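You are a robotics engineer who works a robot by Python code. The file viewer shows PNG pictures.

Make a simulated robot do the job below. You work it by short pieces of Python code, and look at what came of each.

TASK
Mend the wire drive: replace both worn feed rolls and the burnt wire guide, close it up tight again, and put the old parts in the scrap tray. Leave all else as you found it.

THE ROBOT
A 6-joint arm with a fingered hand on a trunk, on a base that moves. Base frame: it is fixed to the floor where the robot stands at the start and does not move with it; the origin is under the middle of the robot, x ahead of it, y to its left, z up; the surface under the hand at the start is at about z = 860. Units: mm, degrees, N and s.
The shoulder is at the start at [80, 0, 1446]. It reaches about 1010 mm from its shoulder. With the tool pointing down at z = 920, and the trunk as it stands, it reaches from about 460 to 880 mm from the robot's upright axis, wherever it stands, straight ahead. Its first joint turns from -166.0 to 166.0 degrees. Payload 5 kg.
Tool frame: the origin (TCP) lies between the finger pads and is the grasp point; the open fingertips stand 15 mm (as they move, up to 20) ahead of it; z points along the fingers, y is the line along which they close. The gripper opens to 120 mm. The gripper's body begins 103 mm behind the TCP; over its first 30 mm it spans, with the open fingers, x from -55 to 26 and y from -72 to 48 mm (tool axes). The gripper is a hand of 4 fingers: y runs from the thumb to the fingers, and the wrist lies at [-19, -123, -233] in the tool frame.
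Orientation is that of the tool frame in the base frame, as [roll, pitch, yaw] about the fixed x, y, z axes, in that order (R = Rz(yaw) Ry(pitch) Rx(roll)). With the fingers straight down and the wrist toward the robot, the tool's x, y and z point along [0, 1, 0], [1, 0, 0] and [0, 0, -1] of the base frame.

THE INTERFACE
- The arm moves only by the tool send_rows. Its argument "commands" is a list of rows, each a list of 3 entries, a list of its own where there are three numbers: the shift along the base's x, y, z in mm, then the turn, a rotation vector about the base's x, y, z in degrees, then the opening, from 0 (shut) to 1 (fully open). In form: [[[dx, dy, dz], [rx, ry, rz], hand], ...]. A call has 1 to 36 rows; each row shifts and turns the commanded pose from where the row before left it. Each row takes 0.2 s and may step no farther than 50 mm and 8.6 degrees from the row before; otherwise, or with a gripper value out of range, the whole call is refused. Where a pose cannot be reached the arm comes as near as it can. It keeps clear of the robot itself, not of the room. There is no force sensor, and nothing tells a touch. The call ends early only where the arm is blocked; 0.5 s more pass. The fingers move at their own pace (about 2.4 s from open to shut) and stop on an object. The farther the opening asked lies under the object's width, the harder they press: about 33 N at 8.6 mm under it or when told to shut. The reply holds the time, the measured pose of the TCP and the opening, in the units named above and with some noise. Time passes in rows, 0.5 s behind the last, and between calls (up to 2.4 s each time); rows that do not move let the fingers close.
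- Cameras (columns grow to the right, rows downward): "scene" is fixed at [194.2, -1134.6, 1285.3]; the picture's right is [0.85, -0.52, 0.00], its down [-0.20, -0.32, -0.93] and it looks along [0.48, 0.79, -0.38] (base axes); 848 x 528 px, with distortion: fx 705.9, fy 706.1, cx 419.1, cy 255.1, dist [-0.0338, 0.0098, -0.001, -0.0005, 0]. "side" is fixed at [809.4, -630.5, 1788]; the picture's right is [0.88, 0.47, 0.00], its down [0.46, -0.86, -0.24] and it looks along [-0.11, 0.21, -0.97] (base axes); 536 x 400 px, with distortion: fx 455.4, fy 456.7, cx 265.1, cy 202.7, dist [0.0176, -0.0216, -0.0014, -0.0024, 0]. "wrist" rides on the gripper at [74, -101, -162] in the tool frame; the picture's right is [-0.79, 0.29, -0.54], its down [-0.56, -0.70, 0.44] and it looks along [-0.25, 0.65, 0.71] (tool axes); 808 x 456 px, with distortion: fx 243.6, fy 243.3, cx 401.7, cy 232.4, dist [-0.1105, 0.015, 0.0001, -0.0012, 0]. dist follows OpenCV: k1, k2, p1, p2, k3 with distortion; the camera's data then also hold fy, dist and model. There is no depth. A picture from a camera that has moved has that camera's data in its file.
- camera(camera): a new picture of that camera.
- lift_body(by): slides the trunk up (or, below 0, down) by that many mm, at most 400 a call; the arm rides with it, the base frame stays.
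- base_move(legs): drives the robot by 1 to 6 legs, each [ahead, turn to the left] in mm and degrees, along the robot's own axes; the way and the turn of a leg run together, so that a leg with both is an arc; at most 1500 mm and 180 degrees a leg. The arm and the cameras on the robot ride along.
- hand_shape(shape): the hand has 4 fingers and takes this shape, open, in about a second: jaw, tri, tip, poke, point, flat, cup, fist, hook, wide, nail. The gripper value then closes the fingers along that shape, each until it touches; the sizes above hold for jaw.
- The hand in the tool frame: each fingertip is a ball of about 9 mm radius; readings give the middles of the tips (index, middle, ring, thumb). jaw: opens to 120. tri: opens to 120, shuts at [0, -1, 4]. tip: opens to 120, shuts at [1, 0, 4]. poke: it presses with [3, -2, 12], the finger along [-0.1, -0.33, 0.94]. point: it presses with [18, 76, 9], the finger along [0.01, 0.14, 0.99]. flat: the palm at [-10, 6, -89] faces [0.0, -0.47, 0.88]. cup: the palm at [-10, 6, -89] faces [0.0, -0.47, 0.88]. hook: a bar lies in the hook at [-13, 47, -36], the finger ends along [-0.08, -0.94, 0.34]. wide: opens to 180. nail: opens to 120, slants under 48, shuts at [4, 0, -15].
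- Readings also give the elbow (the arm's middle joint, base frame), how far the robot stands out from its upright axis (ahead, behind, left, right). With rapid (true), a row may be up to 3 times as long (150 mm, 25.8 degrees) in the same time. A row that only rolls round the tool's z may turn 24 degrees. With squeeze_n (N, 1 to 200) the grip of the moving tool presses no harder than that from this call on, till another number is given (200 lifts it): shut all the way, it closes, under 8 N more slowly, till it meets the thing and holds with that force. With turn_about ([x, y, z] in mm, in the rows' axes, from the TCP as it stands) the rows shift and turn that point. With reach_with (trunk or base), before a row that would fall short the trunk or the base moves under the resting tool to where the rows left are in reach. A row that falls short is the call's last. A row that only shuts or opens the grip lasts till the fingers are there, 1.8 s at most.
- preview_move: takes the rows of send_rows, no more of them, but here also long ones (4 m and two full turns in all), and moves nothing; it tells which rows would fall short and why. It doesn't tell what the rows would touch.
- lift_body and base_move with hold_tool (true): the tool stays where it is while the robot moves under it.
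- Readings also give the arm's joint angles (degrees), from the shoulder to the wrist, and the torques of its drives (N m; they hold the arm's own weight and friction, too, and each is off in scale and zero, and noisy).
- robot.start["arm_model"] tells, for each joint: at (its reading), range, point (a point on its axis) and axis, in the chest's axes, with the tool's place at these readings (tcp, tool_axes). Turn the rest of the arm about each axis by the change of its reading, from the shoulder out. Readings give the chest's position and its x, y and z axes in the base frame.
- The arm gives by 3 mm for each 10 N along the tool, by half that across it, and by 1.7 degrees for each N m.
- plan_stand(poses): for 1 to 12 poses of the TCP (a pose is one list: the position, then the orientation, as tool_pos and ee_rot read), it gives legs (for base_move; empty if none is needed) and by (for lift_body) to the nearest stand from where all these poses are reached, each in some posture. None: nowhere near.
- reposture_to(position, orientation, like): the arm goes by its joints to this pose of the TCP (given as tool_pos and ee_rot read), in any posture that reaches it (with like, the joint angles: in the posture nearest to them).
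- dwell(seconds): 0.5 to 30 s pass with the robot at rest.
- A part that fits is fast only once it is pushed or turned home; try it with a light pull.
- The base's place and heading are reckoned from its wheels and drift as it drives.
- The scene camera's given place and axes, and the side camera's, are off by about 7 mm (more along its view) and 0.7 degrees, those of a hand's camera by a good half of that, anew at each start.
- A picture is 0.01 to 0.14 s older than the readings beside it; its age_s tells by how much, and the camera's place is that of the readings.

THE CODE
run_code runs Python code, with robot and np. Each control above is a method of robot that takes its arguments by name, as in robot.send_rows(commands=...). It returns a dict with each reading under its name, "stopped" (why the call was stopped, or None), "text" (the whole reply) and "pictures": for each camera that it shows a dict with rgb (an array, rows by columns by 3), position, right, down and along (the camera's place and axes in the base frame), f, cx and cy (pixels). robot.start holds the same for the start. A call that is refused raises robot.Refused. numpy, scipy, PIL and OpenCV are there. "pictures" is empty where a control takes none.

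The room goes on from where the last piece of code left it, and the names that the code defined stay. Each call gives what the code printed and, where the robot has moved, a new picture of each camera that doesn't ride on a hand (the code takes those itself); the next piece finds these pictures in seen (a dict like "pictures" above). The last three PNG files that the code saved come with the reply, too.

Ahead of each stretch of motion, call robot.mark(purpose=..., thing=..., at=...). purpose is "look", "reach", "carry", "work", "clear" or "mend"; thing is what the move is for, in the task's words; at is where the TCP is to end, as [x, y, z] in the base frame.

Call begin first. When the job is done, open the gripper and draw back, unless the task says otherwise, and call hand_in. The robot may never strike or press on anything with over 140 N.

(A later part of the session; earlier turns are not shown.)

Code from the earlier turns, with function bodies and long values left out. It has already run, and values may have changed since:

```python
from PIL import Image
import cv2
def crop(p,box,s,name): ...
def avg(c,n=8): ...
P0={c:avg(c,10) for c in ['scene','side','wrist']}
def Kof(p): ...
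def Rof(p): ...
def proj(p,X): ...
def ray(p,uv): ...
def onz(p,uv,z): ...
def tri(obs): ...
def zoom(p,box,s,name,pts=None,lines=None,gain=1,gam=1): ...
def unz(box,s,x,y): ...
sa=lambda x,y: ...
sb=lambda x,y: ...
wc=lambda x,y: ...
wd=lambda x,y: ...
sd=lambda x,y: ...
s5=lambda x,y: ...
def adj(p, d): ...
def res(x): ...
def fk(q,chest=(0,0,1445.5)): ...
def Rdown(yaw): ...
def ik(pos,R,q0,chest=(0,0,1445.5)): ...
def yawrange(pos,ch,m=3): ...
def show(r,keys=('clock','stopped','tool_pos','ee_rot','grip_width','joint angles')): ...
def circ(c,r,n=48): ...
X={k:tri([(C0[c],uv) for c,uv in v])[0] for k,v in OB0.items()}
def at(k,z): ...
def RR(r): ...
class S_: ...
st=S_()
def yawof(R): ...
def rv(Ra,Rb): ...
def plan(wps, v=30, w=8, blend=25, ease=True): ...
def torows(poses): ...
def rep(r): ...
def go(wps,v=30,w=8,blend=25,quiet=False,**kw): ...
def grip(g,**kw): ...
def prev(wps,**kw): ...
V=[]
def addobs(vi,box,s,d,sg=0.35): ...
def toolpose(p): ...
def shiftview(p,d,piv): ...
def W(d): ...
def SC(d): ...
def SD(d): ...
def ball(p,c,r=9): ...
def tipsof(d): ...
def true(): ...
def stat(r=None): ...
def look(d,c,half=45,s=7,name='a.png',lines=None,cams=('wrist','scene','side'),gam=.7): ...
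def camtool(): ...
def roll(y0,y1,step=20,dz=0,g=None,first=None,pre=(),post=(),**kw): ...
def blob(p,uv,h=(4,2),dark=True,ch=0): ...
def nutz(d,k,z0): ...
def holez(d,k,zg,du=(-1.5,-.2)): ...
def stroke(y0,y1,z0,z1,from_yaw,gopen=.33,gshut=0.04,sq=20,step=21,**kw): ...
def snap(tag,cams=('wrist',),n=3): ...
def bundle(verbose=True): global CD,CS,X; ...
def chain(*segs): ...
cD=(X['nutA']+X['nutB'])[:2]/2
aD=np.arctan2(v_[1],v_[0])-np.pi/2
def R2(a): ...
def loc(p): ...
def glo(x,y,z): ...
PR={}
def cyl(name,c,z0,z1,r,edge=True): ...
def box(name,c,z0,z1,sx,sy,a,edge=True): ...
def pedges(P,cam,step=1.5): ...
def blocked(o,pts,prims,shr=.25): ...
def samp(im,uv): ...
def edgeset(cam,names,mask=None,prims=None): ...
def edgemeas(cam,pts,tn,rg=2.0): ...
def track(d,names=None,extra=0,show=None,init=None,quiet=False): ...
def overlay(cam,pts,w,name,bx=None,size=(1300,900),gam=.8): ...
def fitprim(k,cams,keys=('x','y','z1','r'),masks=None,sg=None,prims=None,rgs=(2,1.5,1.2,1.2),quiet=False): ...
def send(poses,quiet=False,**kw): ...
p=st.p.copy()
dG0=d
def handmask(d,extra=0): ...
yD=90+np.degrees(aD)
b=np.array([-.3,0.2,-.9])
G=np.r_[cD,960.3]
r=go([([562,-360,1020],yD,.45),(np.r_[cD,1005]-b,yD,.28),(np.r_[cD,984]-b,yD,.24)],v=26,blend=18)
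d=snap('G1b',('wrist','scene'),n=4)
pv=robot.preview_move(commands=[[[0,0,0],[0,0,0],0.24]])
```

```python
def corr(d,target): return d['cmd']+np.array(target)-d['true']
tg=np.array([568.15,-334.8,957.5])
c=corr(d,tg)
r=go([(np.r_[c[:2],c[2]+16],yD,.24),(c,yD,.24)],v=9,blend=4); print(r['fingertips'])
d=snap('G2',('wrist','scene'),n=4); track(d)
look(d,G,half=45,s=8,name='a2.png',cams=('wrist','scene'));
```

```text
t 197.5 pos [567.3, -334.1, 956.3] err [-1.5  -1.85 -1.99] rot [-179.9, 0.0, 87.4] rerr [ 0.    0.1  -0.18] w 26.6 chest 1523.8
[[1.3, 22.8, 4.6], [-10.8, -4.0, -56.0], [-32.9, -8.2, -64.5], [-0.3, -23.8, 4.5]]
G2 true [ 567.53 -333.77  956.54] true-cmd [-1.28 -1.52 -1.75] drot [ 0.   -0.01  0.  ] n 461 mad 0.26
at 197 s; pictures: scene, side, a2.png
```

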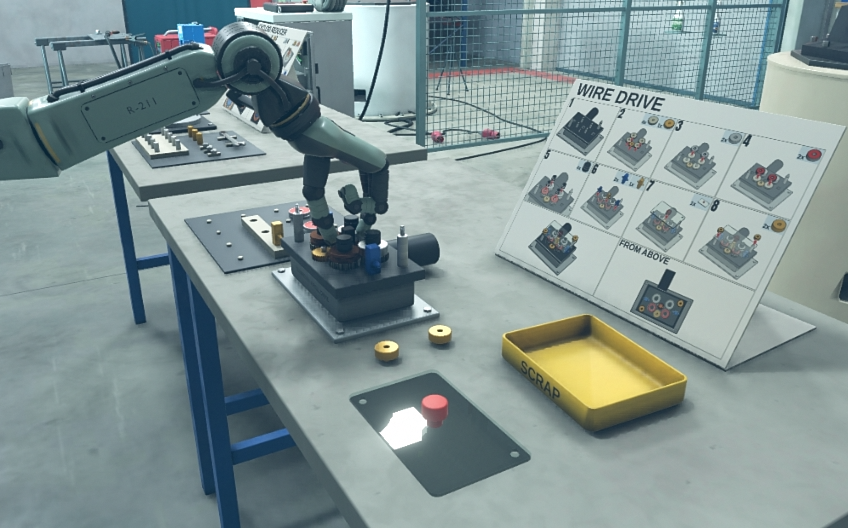

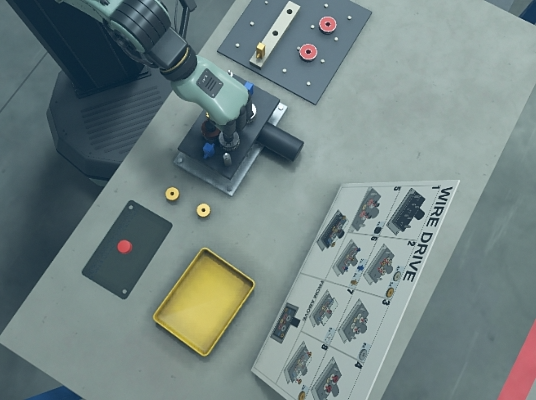

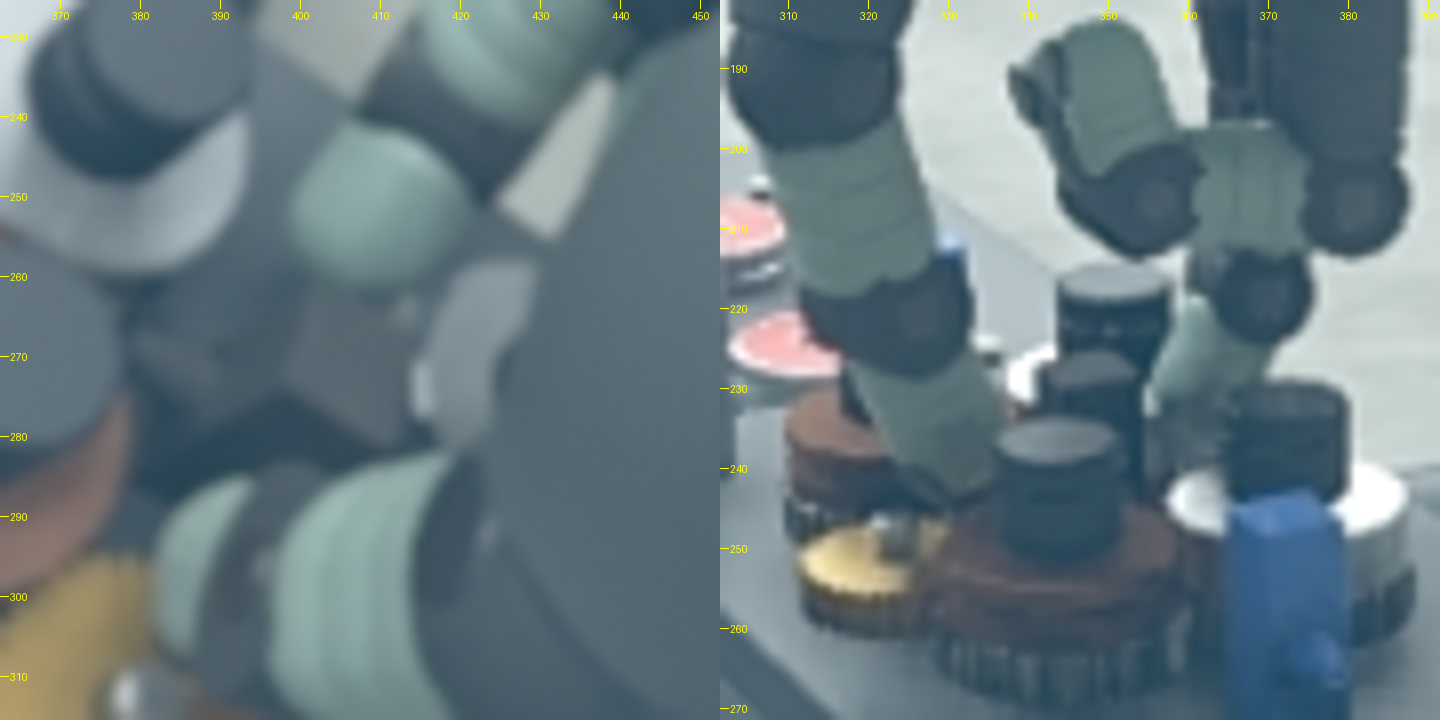

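```python
r=grip(0.0,squeeze_n=22); print(r['fingertips'])
d=snap('G3',('wrist','scene'),n=4); track(d,extra=20); dG3=d
robot.mark(purpose='work',thing='burnt wire guide',at=[568,-334,961])
r=go([(st.p+[0,0,4],None,None)],v=2); print(r['fingertips'])
d=snap('G4',('wrist','scene'),n=4); track(d,extra=20)
Image.fromarray(np.vstack([look(x,G,half=30,s=10,name=None,cams=('wrist','scene')) for x in (dG3,d)])).save('a1.png')
```

```text
t 199.0 pos [567.6, -333.9, 956.1] err [-1.2  -1.65 -2.19] rot [180.0, 0.2, 87.3] rerr [-0.2   0.01 -0.28] w 8.6 chest 1523.7
[[2.6, 12.9, 4.8], [-11.1, -4.4, -63.2], [-32.6, -8.0, -71.6], [-0.4, -13.1, 3.2]]
G3 true [ 567.72 -333.67  956.48] true-cmd [-1.08 -1.43 -1.81] drot [ 0.01 -0.01 -0.01] n 464 mad 0.29
t 199.9 pos [567.8, -331.2, 960.2] err [-1.    1.05 -2.09] rot [179.9, 0.2, 87.4] rerr [-0.2  -0.09 -0.18] w 8.6 chest 1523.8
[[2.6, 12.9, 4.8], [-10.9, -3.4, -68.8], [-32.4, -5.1, -77.0], [-0.4, -13.1, 3.2]]
G4 true [ 568.01 -333.4   959.94] true-cmd [-0.79 -1.15 -2.35] drot [ 0.01 -0.   -0.  ] n 480 mad 0.23
at 200 s; pictures: scene, side, a1.png
```

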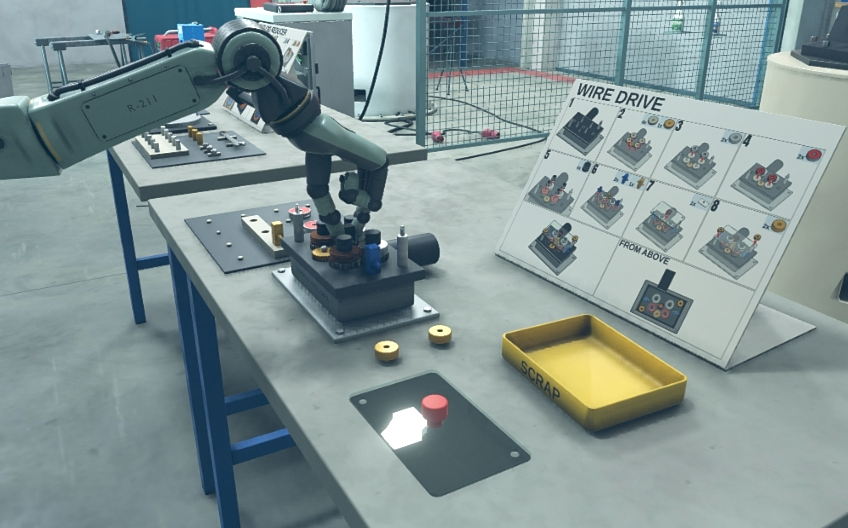

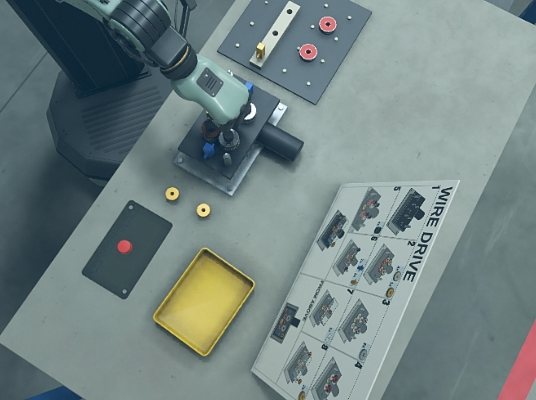

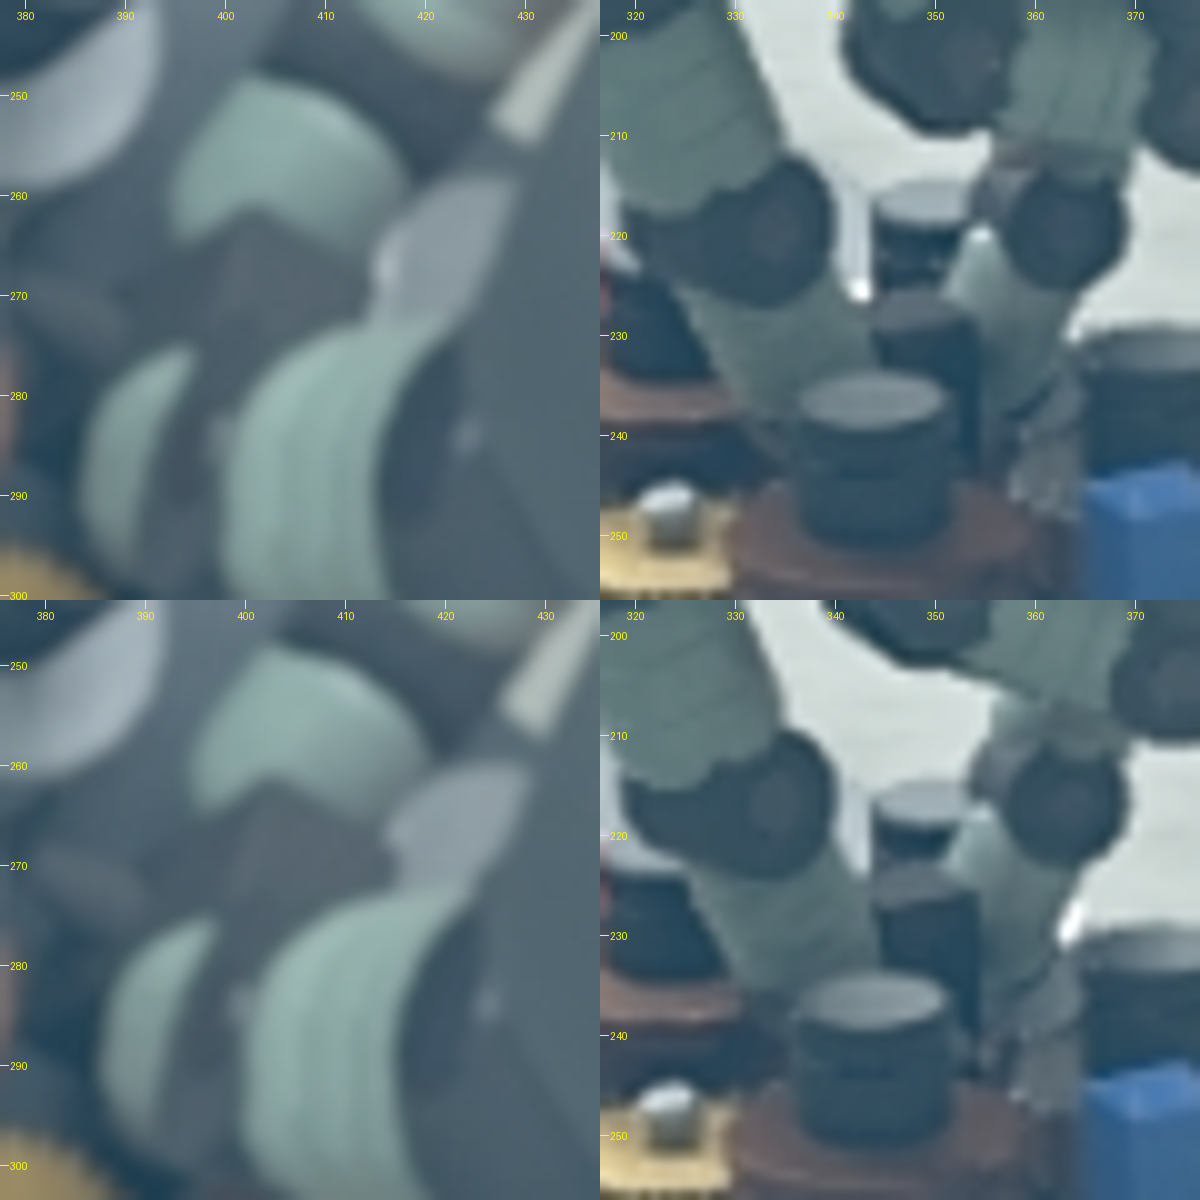

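```python
robot.mark(purpose='carry',thing='burnt wire guide',at=[665,-625,908])
r=send(chain(([(st.p+[0,0,14],None,None)],dict(v=6,ease=False)),([(st.p+[0,0,62],None,None)],dict(v=16))))
PR['guide_']=PR.pop('guide'); gP=PR.pop('guide_')
d=snap('G5',('wrist','scene','side'),n=8); track(d,extra=34); dG5=d
zoom(d['scene'],(310,165,390,260),11,'a1.png',gam=.6)
zoom(d['wrist'],(320,240,420,340),10,'a2.png',gam=.55,lines=[proj(d['cam'],[glo(x,y,924.2) for x,y in [(5,5),(-5,5),(-5,-5),(5,-5),(5,5)]])])
TR=[tri([(SC(P0),a),(SD(P0),c)]) for a,c in [((503,336),(204,247.5)),((589,315),(255,283)),((687,378),(205.5,356)),((594,411),(154,319.5))]]; print(TR)
```

```text
t 201.7 pos [566.9, -332.8, 1024.8] err [-1.9  -0.55  0.51] rot [179.9, 0.2, 87.4] rerr [-0.2  -0.09 -0.18] w 8.7 chest 1523.7
G5 true [ 568.17 -332.93 1023.54] true-cmd [-0.63 -0.68 -0.75] drot [ 0.   -0.01 -0.  ] n 602 mad 0.2
[(array([ 643.53, -576.72,  888.49]), [array([-0.5, -0.1]), array([0.1, 0.3])]), (array([ 765.57, -590.56,  889.15]), [array([-0.7, -0.1]), array([0.1, 0.4])]), (array([ 747.41, -751.73,  890.6 ]), [array([-0.4, -0.1]), array([0. , 0.2])]), (array([ 627.45, -740.08,  886.82]), [array([0.2, 0. ]), array([-0. , -0.1])])]
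at 202 s; pictures: scene, side, a1.png, a2.png
```

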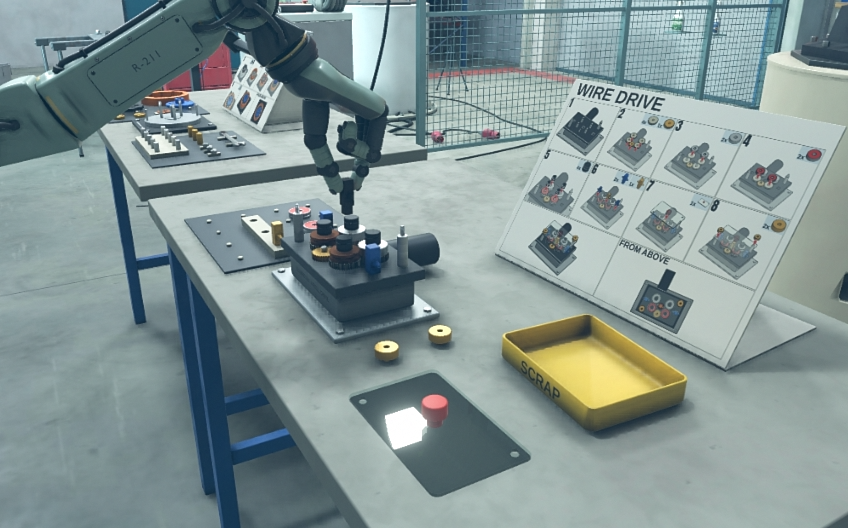

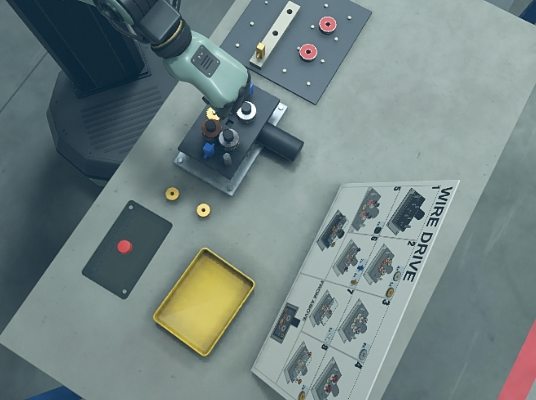

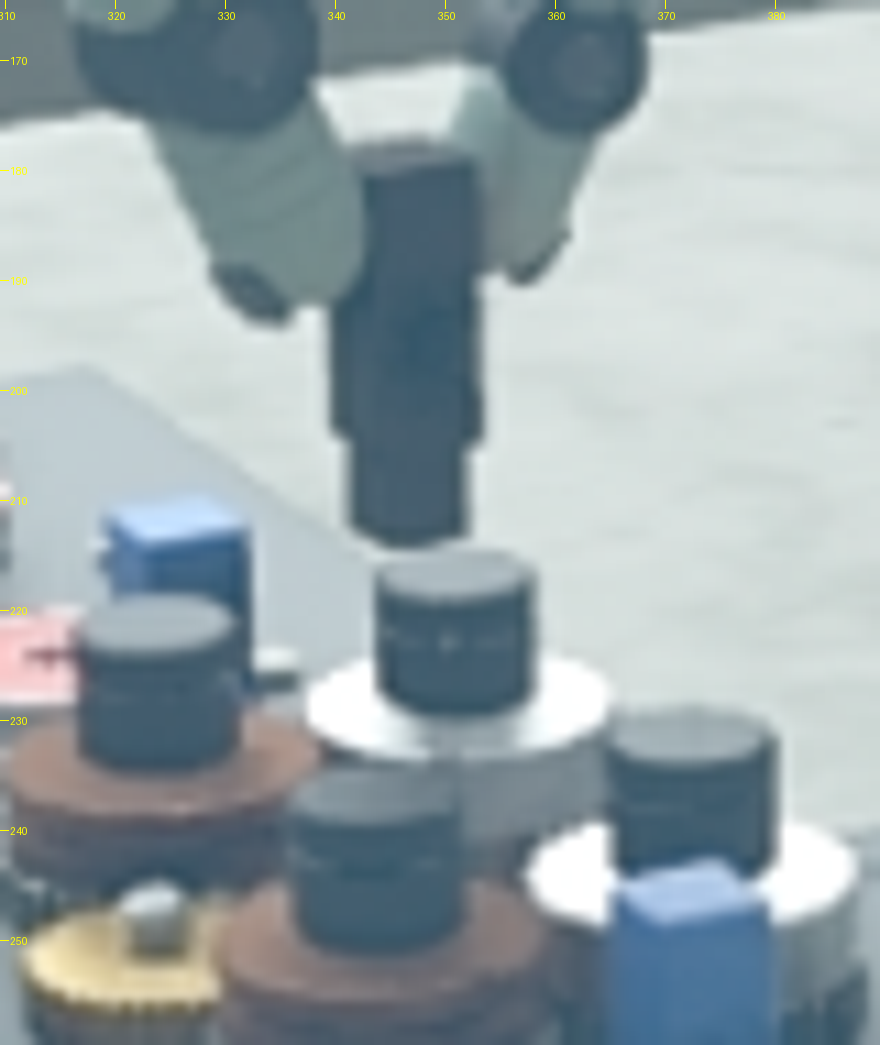

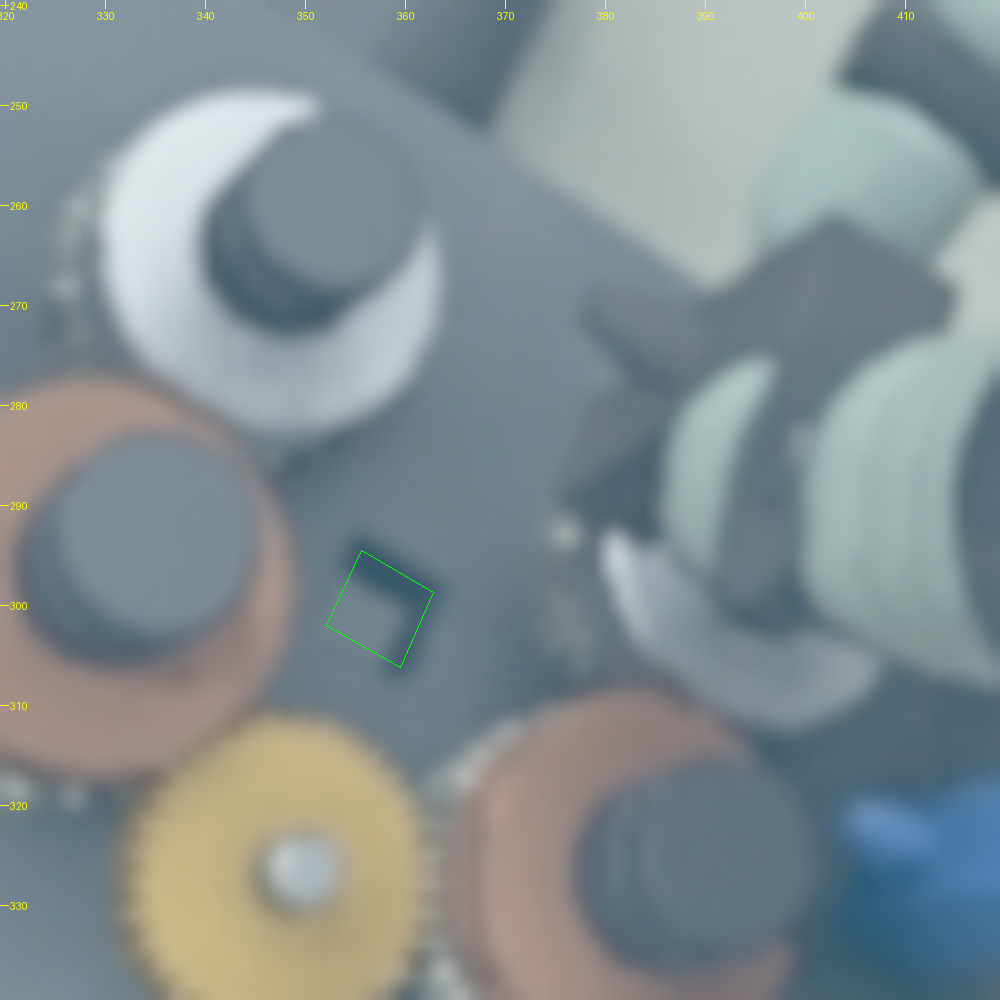

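```python
def lift(by,**kw):
    r=robot.lift_body(by=by,**kw); st.last=r
    if not kw.get('hold_tool'): st.p=st.p+[0,0,by]
    rep(r); return r
p=st.p.copy()
r=go([(p+[0,0,20],yD,None),([650,-480,1045],75,None),([718,-628,975],60,None)],v=34,blend=25)
r=lift(-42)
r=go([([718,-628,912],60,None)],v=10); stat()
d=snap('Gtray',('wrist','scene','side'))
look(d,[718,-628,880],half=50,s=7,name='a1.png',lines=[circ([718,-628,863.5],7)],cams=('wrist','scene'));
```

```text
t 205.0 pos [716.6, -627.8, 973.0] err [-1.4  0.2 -2. ] rot [-179.9, 0.3, 60.4] rerr [-0.21  0.24  0.4 ] w 8.6 chest 1523.8
t 206.2 pos [716.6, -627.4, 932.4] err [-1.4  0.6 -0.6] rot [-179.9, 0.3, 60.4] rerr [-0.21  0.24  0.4 ] w 8.6 chest 1482.2
t 207.5 pos [716.4, -626.6, 909.9] err [-1.6  1.4 -2.1] rot [-179.9, 0.3, 60.4] rerr [-0.21  0.24  0.4 ] w 8.6 chest 1482.2
  cam [ 716.72 -625.76  911.21] cam-cmd [-1.28  2.24 -0.79] [-0.19  0.2   0.31] fk-cmd [-0.8   1.31 -1.66] tips [[2.6, 12.9, 4.8], [-10.9, -3.4, -68.8], [1.4, -13.4, 3.2]] tq [3.73, 33.65, -2.91, 11.14, 0.42, 0.87, -0.01]
at 207 s; pictures: scene, side, a1.png
```

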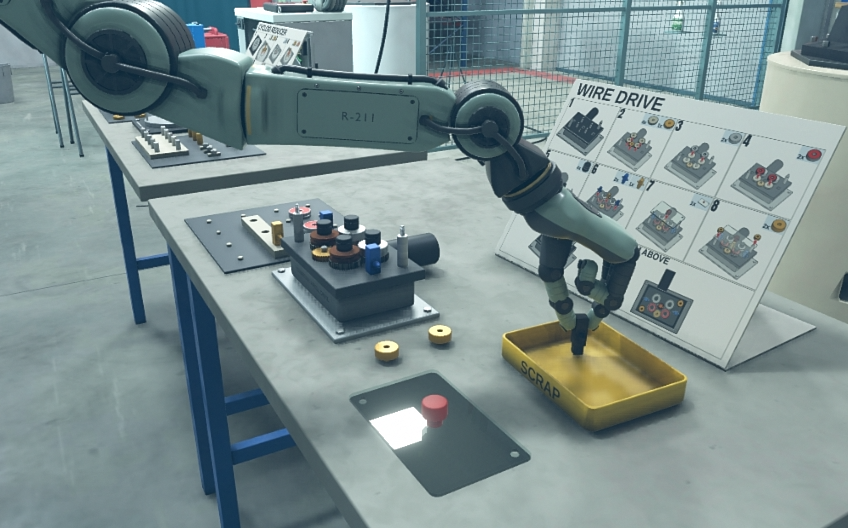

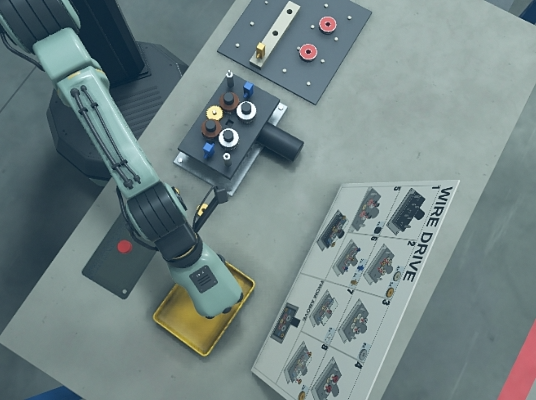

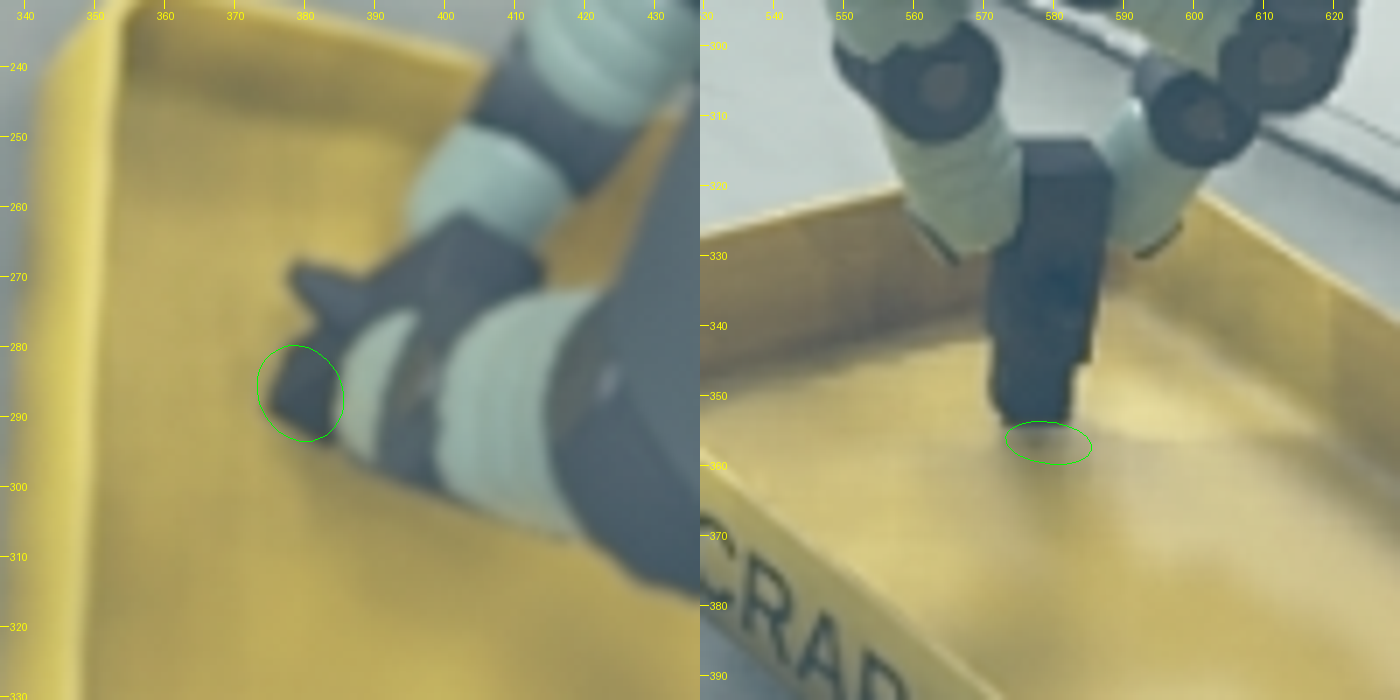

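```python
r=send(chain(([(st.p+[0,0,-3.3],None,None)],dict(v=4)),('wait',1),('g',.26)),quiet=True)
b=np.array([-.9,-.2,-1.4])
cR=glo(-20.3,-33.5,962); cL=glo(-20.3,33.5,962); print(cR,cL,X['capR'],X['capL'])
robot.mark(purpose='reach',thing='cap of the right feed roll',at=[546.5,-366.8,960])
p=st.p.copy()
ps=chain(([(p+[0,0,35],60,None),([660,-540,1020],85,None),(np.r_[cR[:2],1022]-b,145,None),(np.r_[cR[:2],984]-b,147,.27)],dict(v=32,w=8,blend=22)))
r=send(ps)
d=snap('CR0',('wrist','scene','side'),n=5); track(d,show='a1.png')
fitprim('capR',[d['cam'],dG0['cam'],dG5['cam'],SC(dG0),SD(dG0)],('x','y','z1','r'),[handmask(d),handmask(dG0),handmask(dG5,34),None,None])
fitprim('capL',[d['cam'],dG0['cam'],dG5['cam'],SC(dG0),SD(dG0)],('x','y','z1','r'),[handmask(d),handmask(dG0),handmask(dG5,34),None,None])
```

```text
[ 546.52 -366.81  962.  ] [ 549.35 -299.87  962.  ] [ 546.62 -366.69  961.77] [ 549.23 -299.76  962.45]
t 213.6 pos [545.5, -365.0, 985.7] err [-1.92  1.61  0.3 ] rot [-179.8, 0.0, 147.1] rerr [-0.17  0.11  0.1 ] w 30.2 chest 1482.2
CR0 true [ 545.74 -365.15  985.07] true-cmd [-1.68  1.46 -0.33] drot [0. 0. 0.] n 590 mad 0.38
capR {'x': 546.74, 'y': -366.15, 'z1': 961.76, 'r': 9.71} d [ 0.12  0.55 -0.24 -0.29] n [15, 40, 12, 50, 49]
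capL {'x': 549.68, 'y': -299.11, 'z1': 962.08, 'r': 9.92} d [ 0.45  0.64  0.08 -0.08] n [48, 42, 42, 54, 57]
at 214 s; pictures: scene, side, a1.png
```

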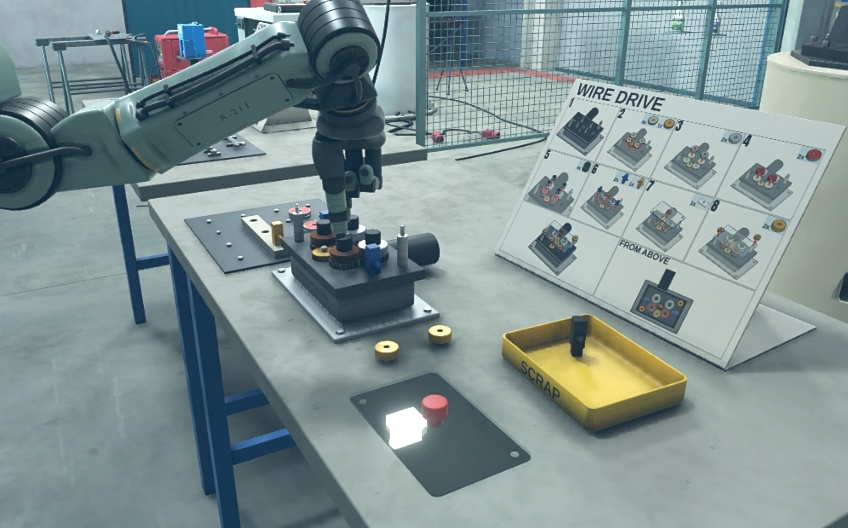

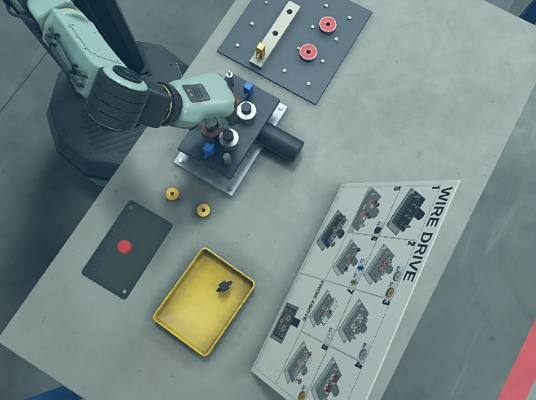

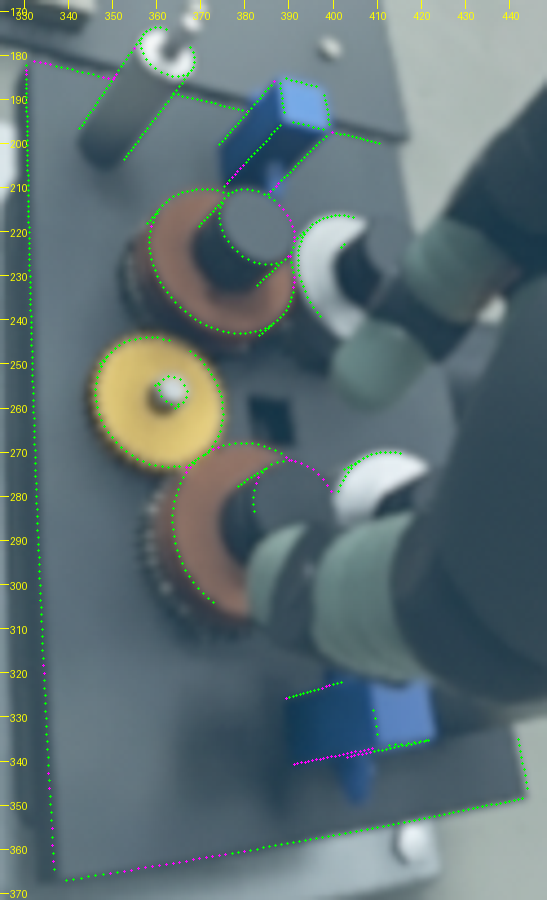

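```python
def tcpfor(c,yaw,z,off=(0.9,0)):
    R=Rdown(yaw); return np.r_[np.array(c[:2])-R[:2,0]*off[0]-R[:2,1]*off[1],z]
PR['capR']['c']=np.array([546.6,-366.6]); PR['capL']['c']=np.array([549.45,-299.6]); PR['capR']['r']=PR['capL']['r']=9.9
tg=tcpfor(PR['capR']['c'],147,960.7); c=corr(d,tg)
r=go([(np.r_[c[:2],c[2]+14],147,.27),(c,147,.27)],v=9,blend=4); print(r['fingertips'])
d=snap('CR1',('wrist','scene'),n=4); track(d); print(tg)
look(d,cR,half=40,s=9,name='a2.png',cams=('wrist','scene'));
```

```text
t 214.9 pos [547.2, -367.6, 960.5] err [-1.84  0.95 -0.53] rot [-179.8, 0.0, 147.1] rerr [-0.17  0.11  0.1 ] w 30.2 chest 1482.2
[[1.0, 25.3, 5.4], [-12.4, -3.9, -56.0], [-33.3, -8.1, -65.7], [0.1, -25.6, 4.9]]
CR1 true [ 547.31 -367.51  961.02] true-cmd [-1.72  1.04 -0.01] drot [0.01 0.   0.  ] n 510 mad 0.32
[ 547.35 -367.09  960.7 ]
at 215 s; pictures: scene, side, a2.png
```

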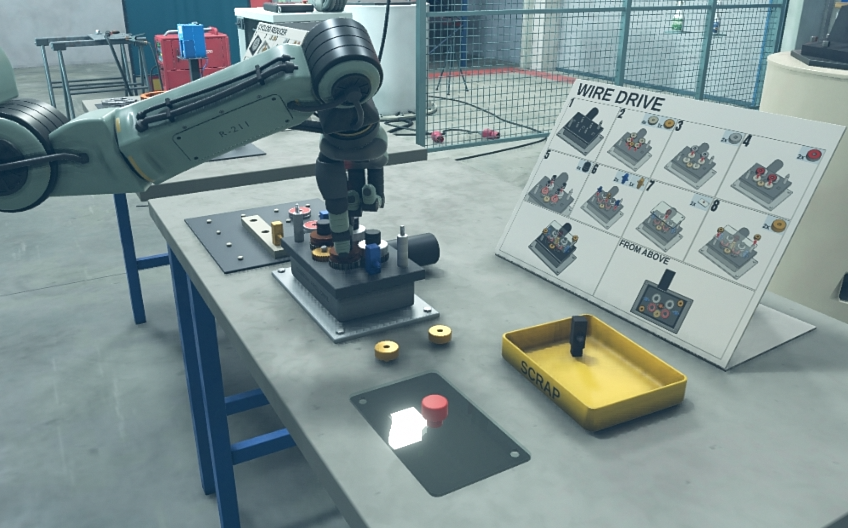

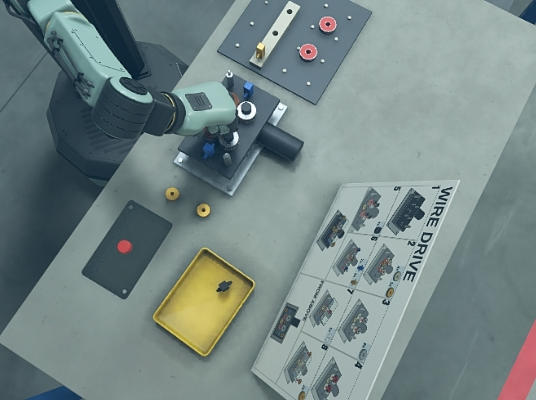

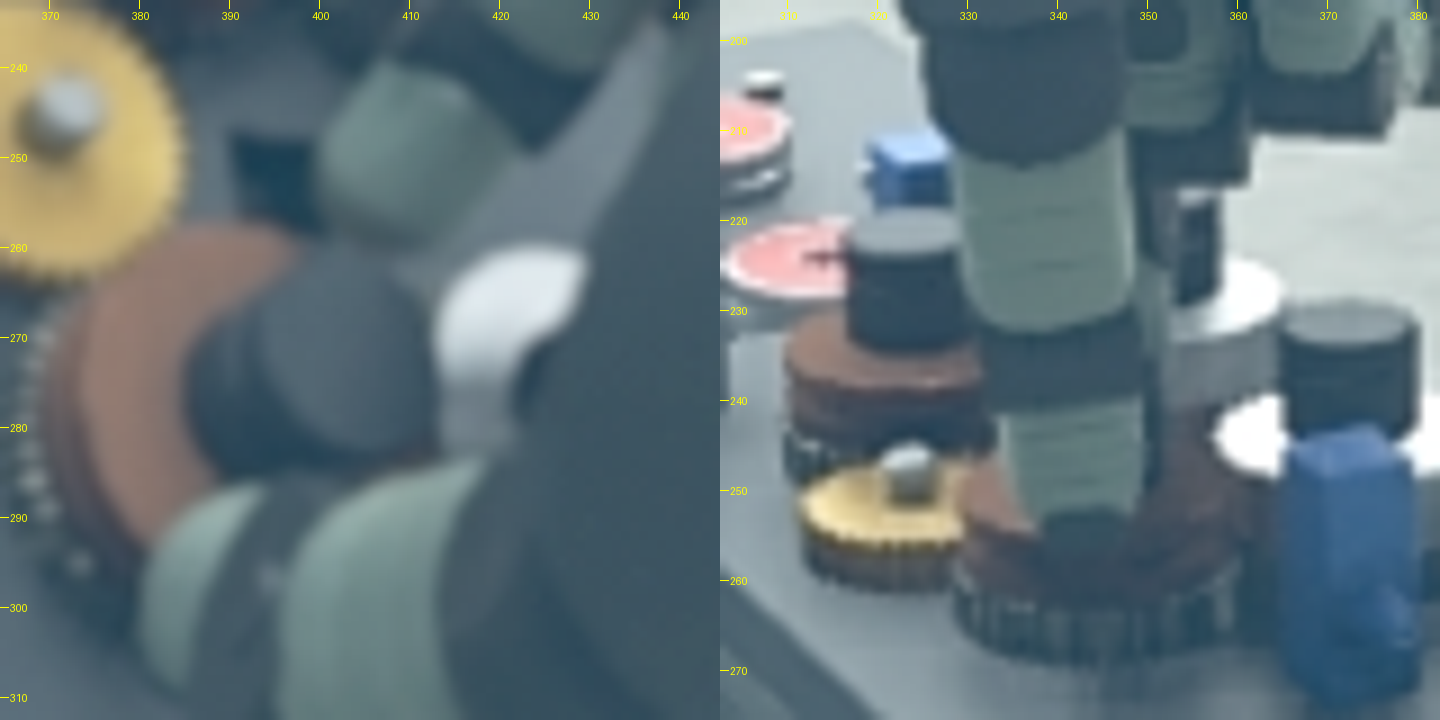

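```python
r=grip(0.0,squeeze_n=25); print(r['fingertips'])
d1=snap('CR2',('wrist','scene'),n=4); track(d1,extra=20)
robot.mark(purpose='work',thing='cap of the right feed roll',at=[547,-367,965])
r=go([(st.p+[0,0,4],None,None)],v=2); print(r['fingertips'],r['joint torques'],d1['r']['joint torques'])
d=snap('CR3',('wrist','scene'),n=4); track(d,extra=20)
Image.fromarray(np.vstack([look(x,cR,half=30,s=10,name=None,cams=('wrist','scene')) for x in (d1,d)])).save('a1.png')
```

```text
t 216.0 pos [547.8, -368.8, 959.2] err [-1.24 -0.25 -1.83] rot [-179.8, 0.2, 147.0] rerr [-0.28 -0.06 -0.  ] w 16.3 chest 1482.1
[[7.3, 14.4, 5.0], [-11.6, -4.7, -58.4], [-32.7, -7.8, -67.7], [0.9, -16.9, 3.6]]
CR2 true [ 547.73 -367.68  960.12] true-cmd [-1.3   0.87 -0.91] drot [0.01 0.   0.  ] n 465 mad 0.41
t 216.9 pos [545.5, -368.0, 964.1] err [-3.54  0.55 -0.93] rot [-179.8, -0.1, 147.1] rerr [-0.11  0.19  0.1 ] w 13.9 chest 1482.2
[[1.8, 14.7, 4.6], [-11.1, -2.5, -69.2], [-33.7, -7.2, -77.0], [0.1, -18.0, 3.0]] [3.31, 24.58, -2.94, 9.01, 1.72, 0.02, -0.11] [2.61, 22.46, -3.07, 8.53, 2.31, -1.27, 0.0]
CR3 true [ 546.75 -367.2   963.96] true-cmd [-2.29  1.35 -1.07] drot [ 0.01  0.   -0.  ] n 491 mad 0.4
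at 217 s; pictures: scene, side, a1.png
```

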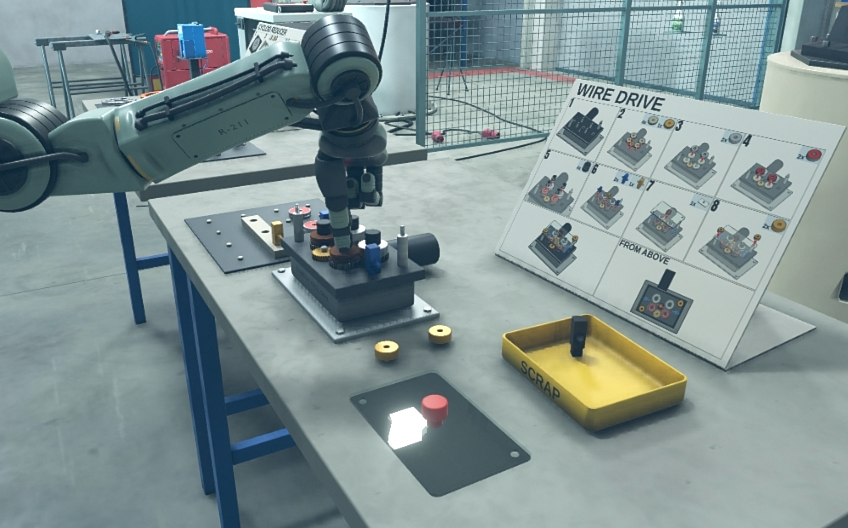

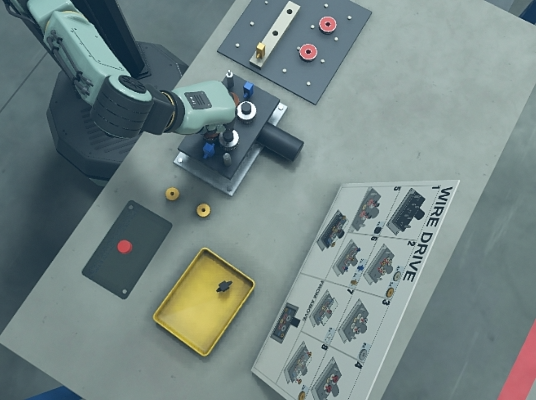

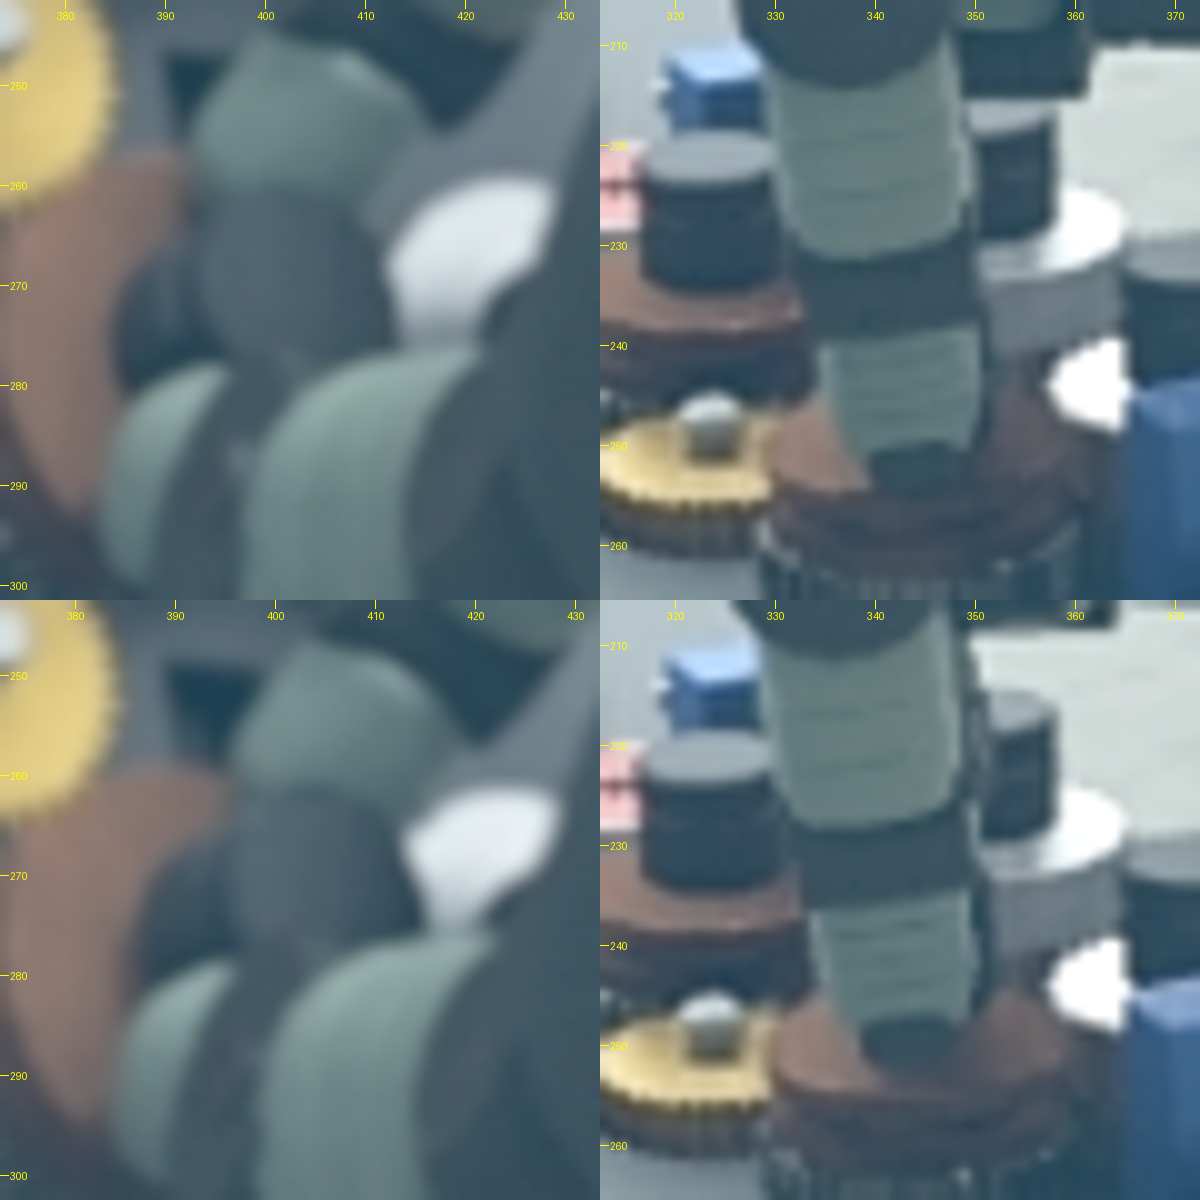

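```python
robot.mark(purpose='carry',thing='cap of the right feed roll',at=[685,-505,877])
r=send(chain(([(st.p+[0,0,12],None,None)],dict(v=5,ease=False)),([(st.p+[0,0,45],135,None)],dict(v=14)))); print(r['fingertips'])
capRP=PR.pop('capR')
d=snap('CR4',('wrist','scene','side'),n=6); track(d,extra=26); dCR4=d
look(d,cR+[0,0,15],half=45,s=9,name='a1.png',cams=('wrist','scene'));
```

```text
t 218.9 pos [547.2, -367.9, 1008.2] err [-1.84  0.65 -1.83] rot [-179.9, 0.1, 135.4] rerr [-0.14 -0.    0.4 ] w 13.4 chest 1482.2
[[3.6, 14.3, 5.2], [-11.1, -2.5, -69.2], [-33.1, -4.7, -77.2], [-0.3, -16.5, 2.7]]
CR4 true [ 547.7  -367.95 1008.77] true-cmd [-1.34  0.6  -1.26] drot [ 0.01 -0.   -0.02] n 689 mad 0.31
at 219 s; pictures: scene, side, a1.png
```

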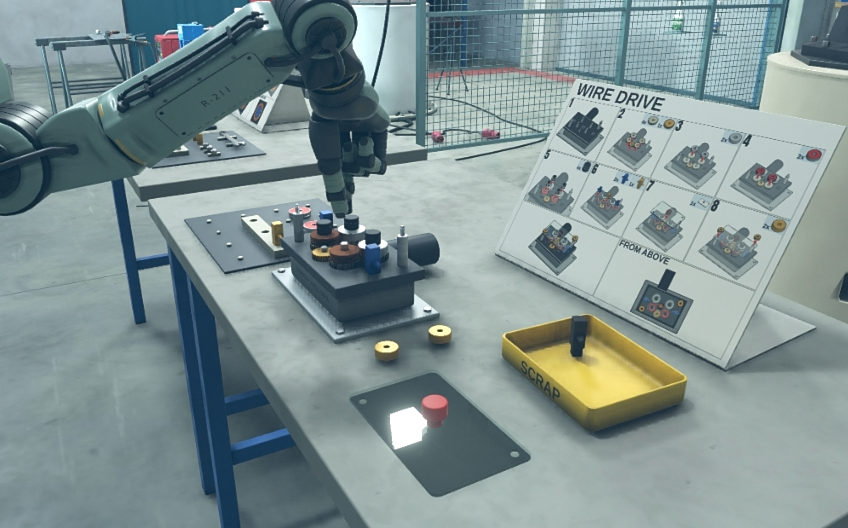

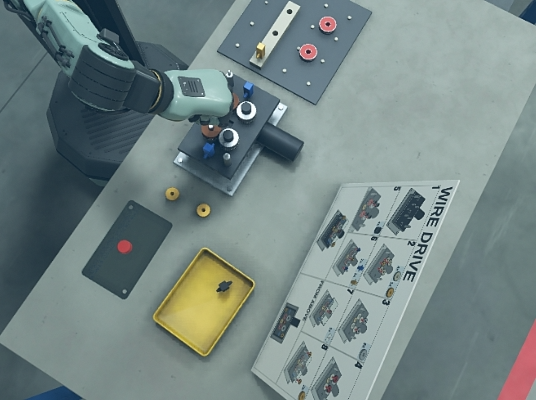

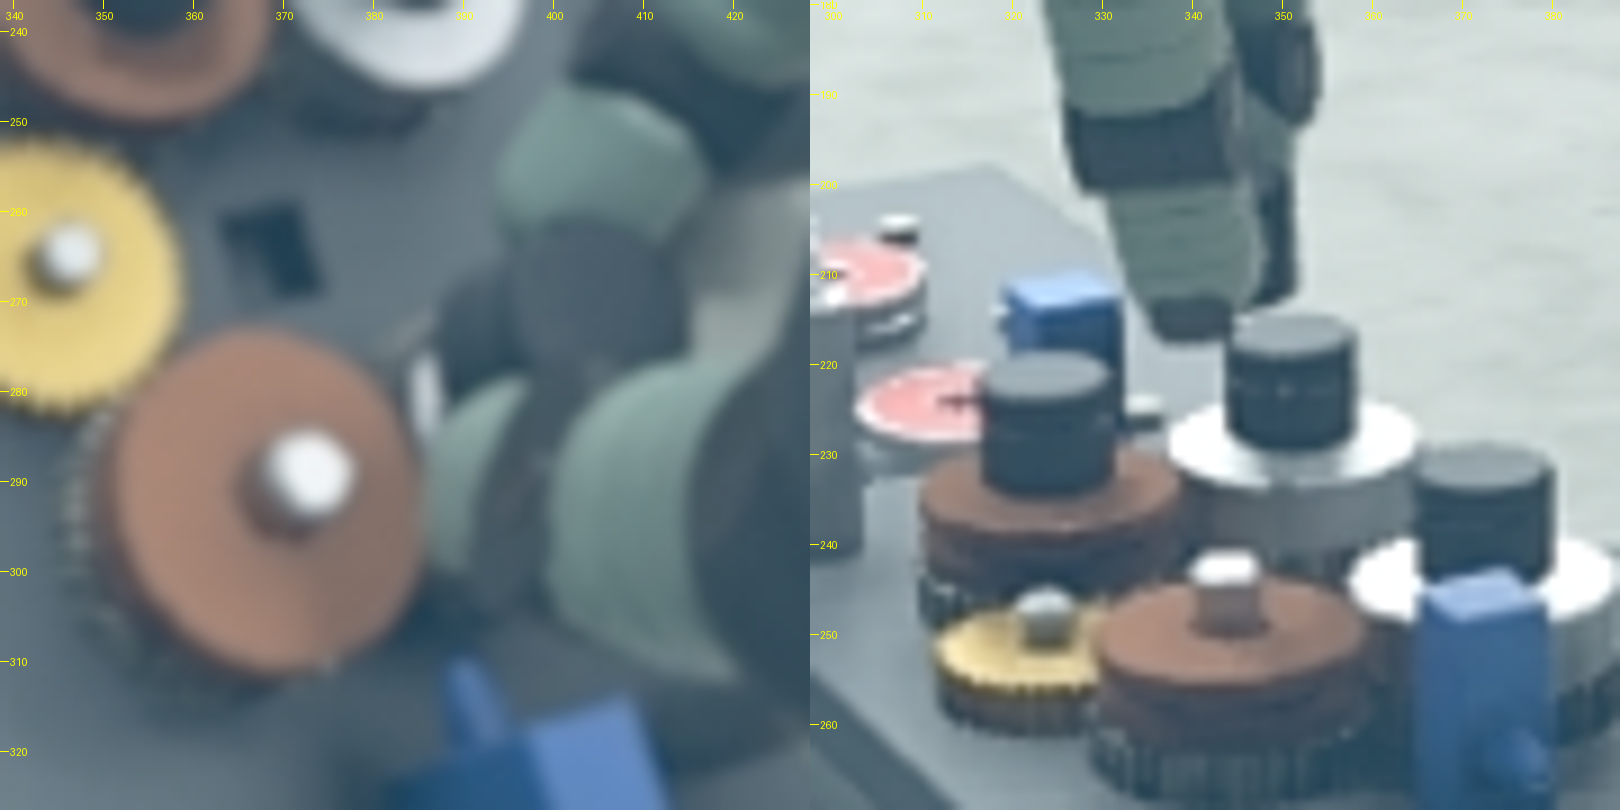

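```python
p=st.p.copy()
ps=chain(([(p+[15,-10,14],128,None),([640,-470,1015],85,None),([685,-505,975],70,None),([685,-505,897],70,None)],dict(v=32,w=8,blend=22)),([([685,-505,880.5],None,None)],dict(v=8)))
r=send(ps); stat()
d=snap('CRpark',('wrist','scene','side'),n=4)
look(d,[684,-505,870],half=35,s=10,name='a1.png',lines=[circ([684,-504,861.4],10),circ([684,-504,878.4],10)],cams=('wrist','scene'));
```

```text
t 222.4 pos [683.6, -503.0, 880.3] err [-1.4  2.  -0.2] rot [-179.7, 0.2, 70.0] rerr [-0.09  0.35 -0.  ] w 14.4 chest 1482.2
  cam [ 683.82 -502.74  879.74] cam-cmd [-1.18  2.26 -0.76] [-0.06  0.38  0.17] fk-cmd [-2.16  0.57 -1.65] tips [[1.8, 16.1, 4.9], [-11.3, -3.0, -70.0], [4.0, -17.8, 3.1]] tq [2.91, 28.51, -2.93, 10.61, 0.54, 0.78, -0.05]
at 222 s; pictures: scene, side, a1.png
```

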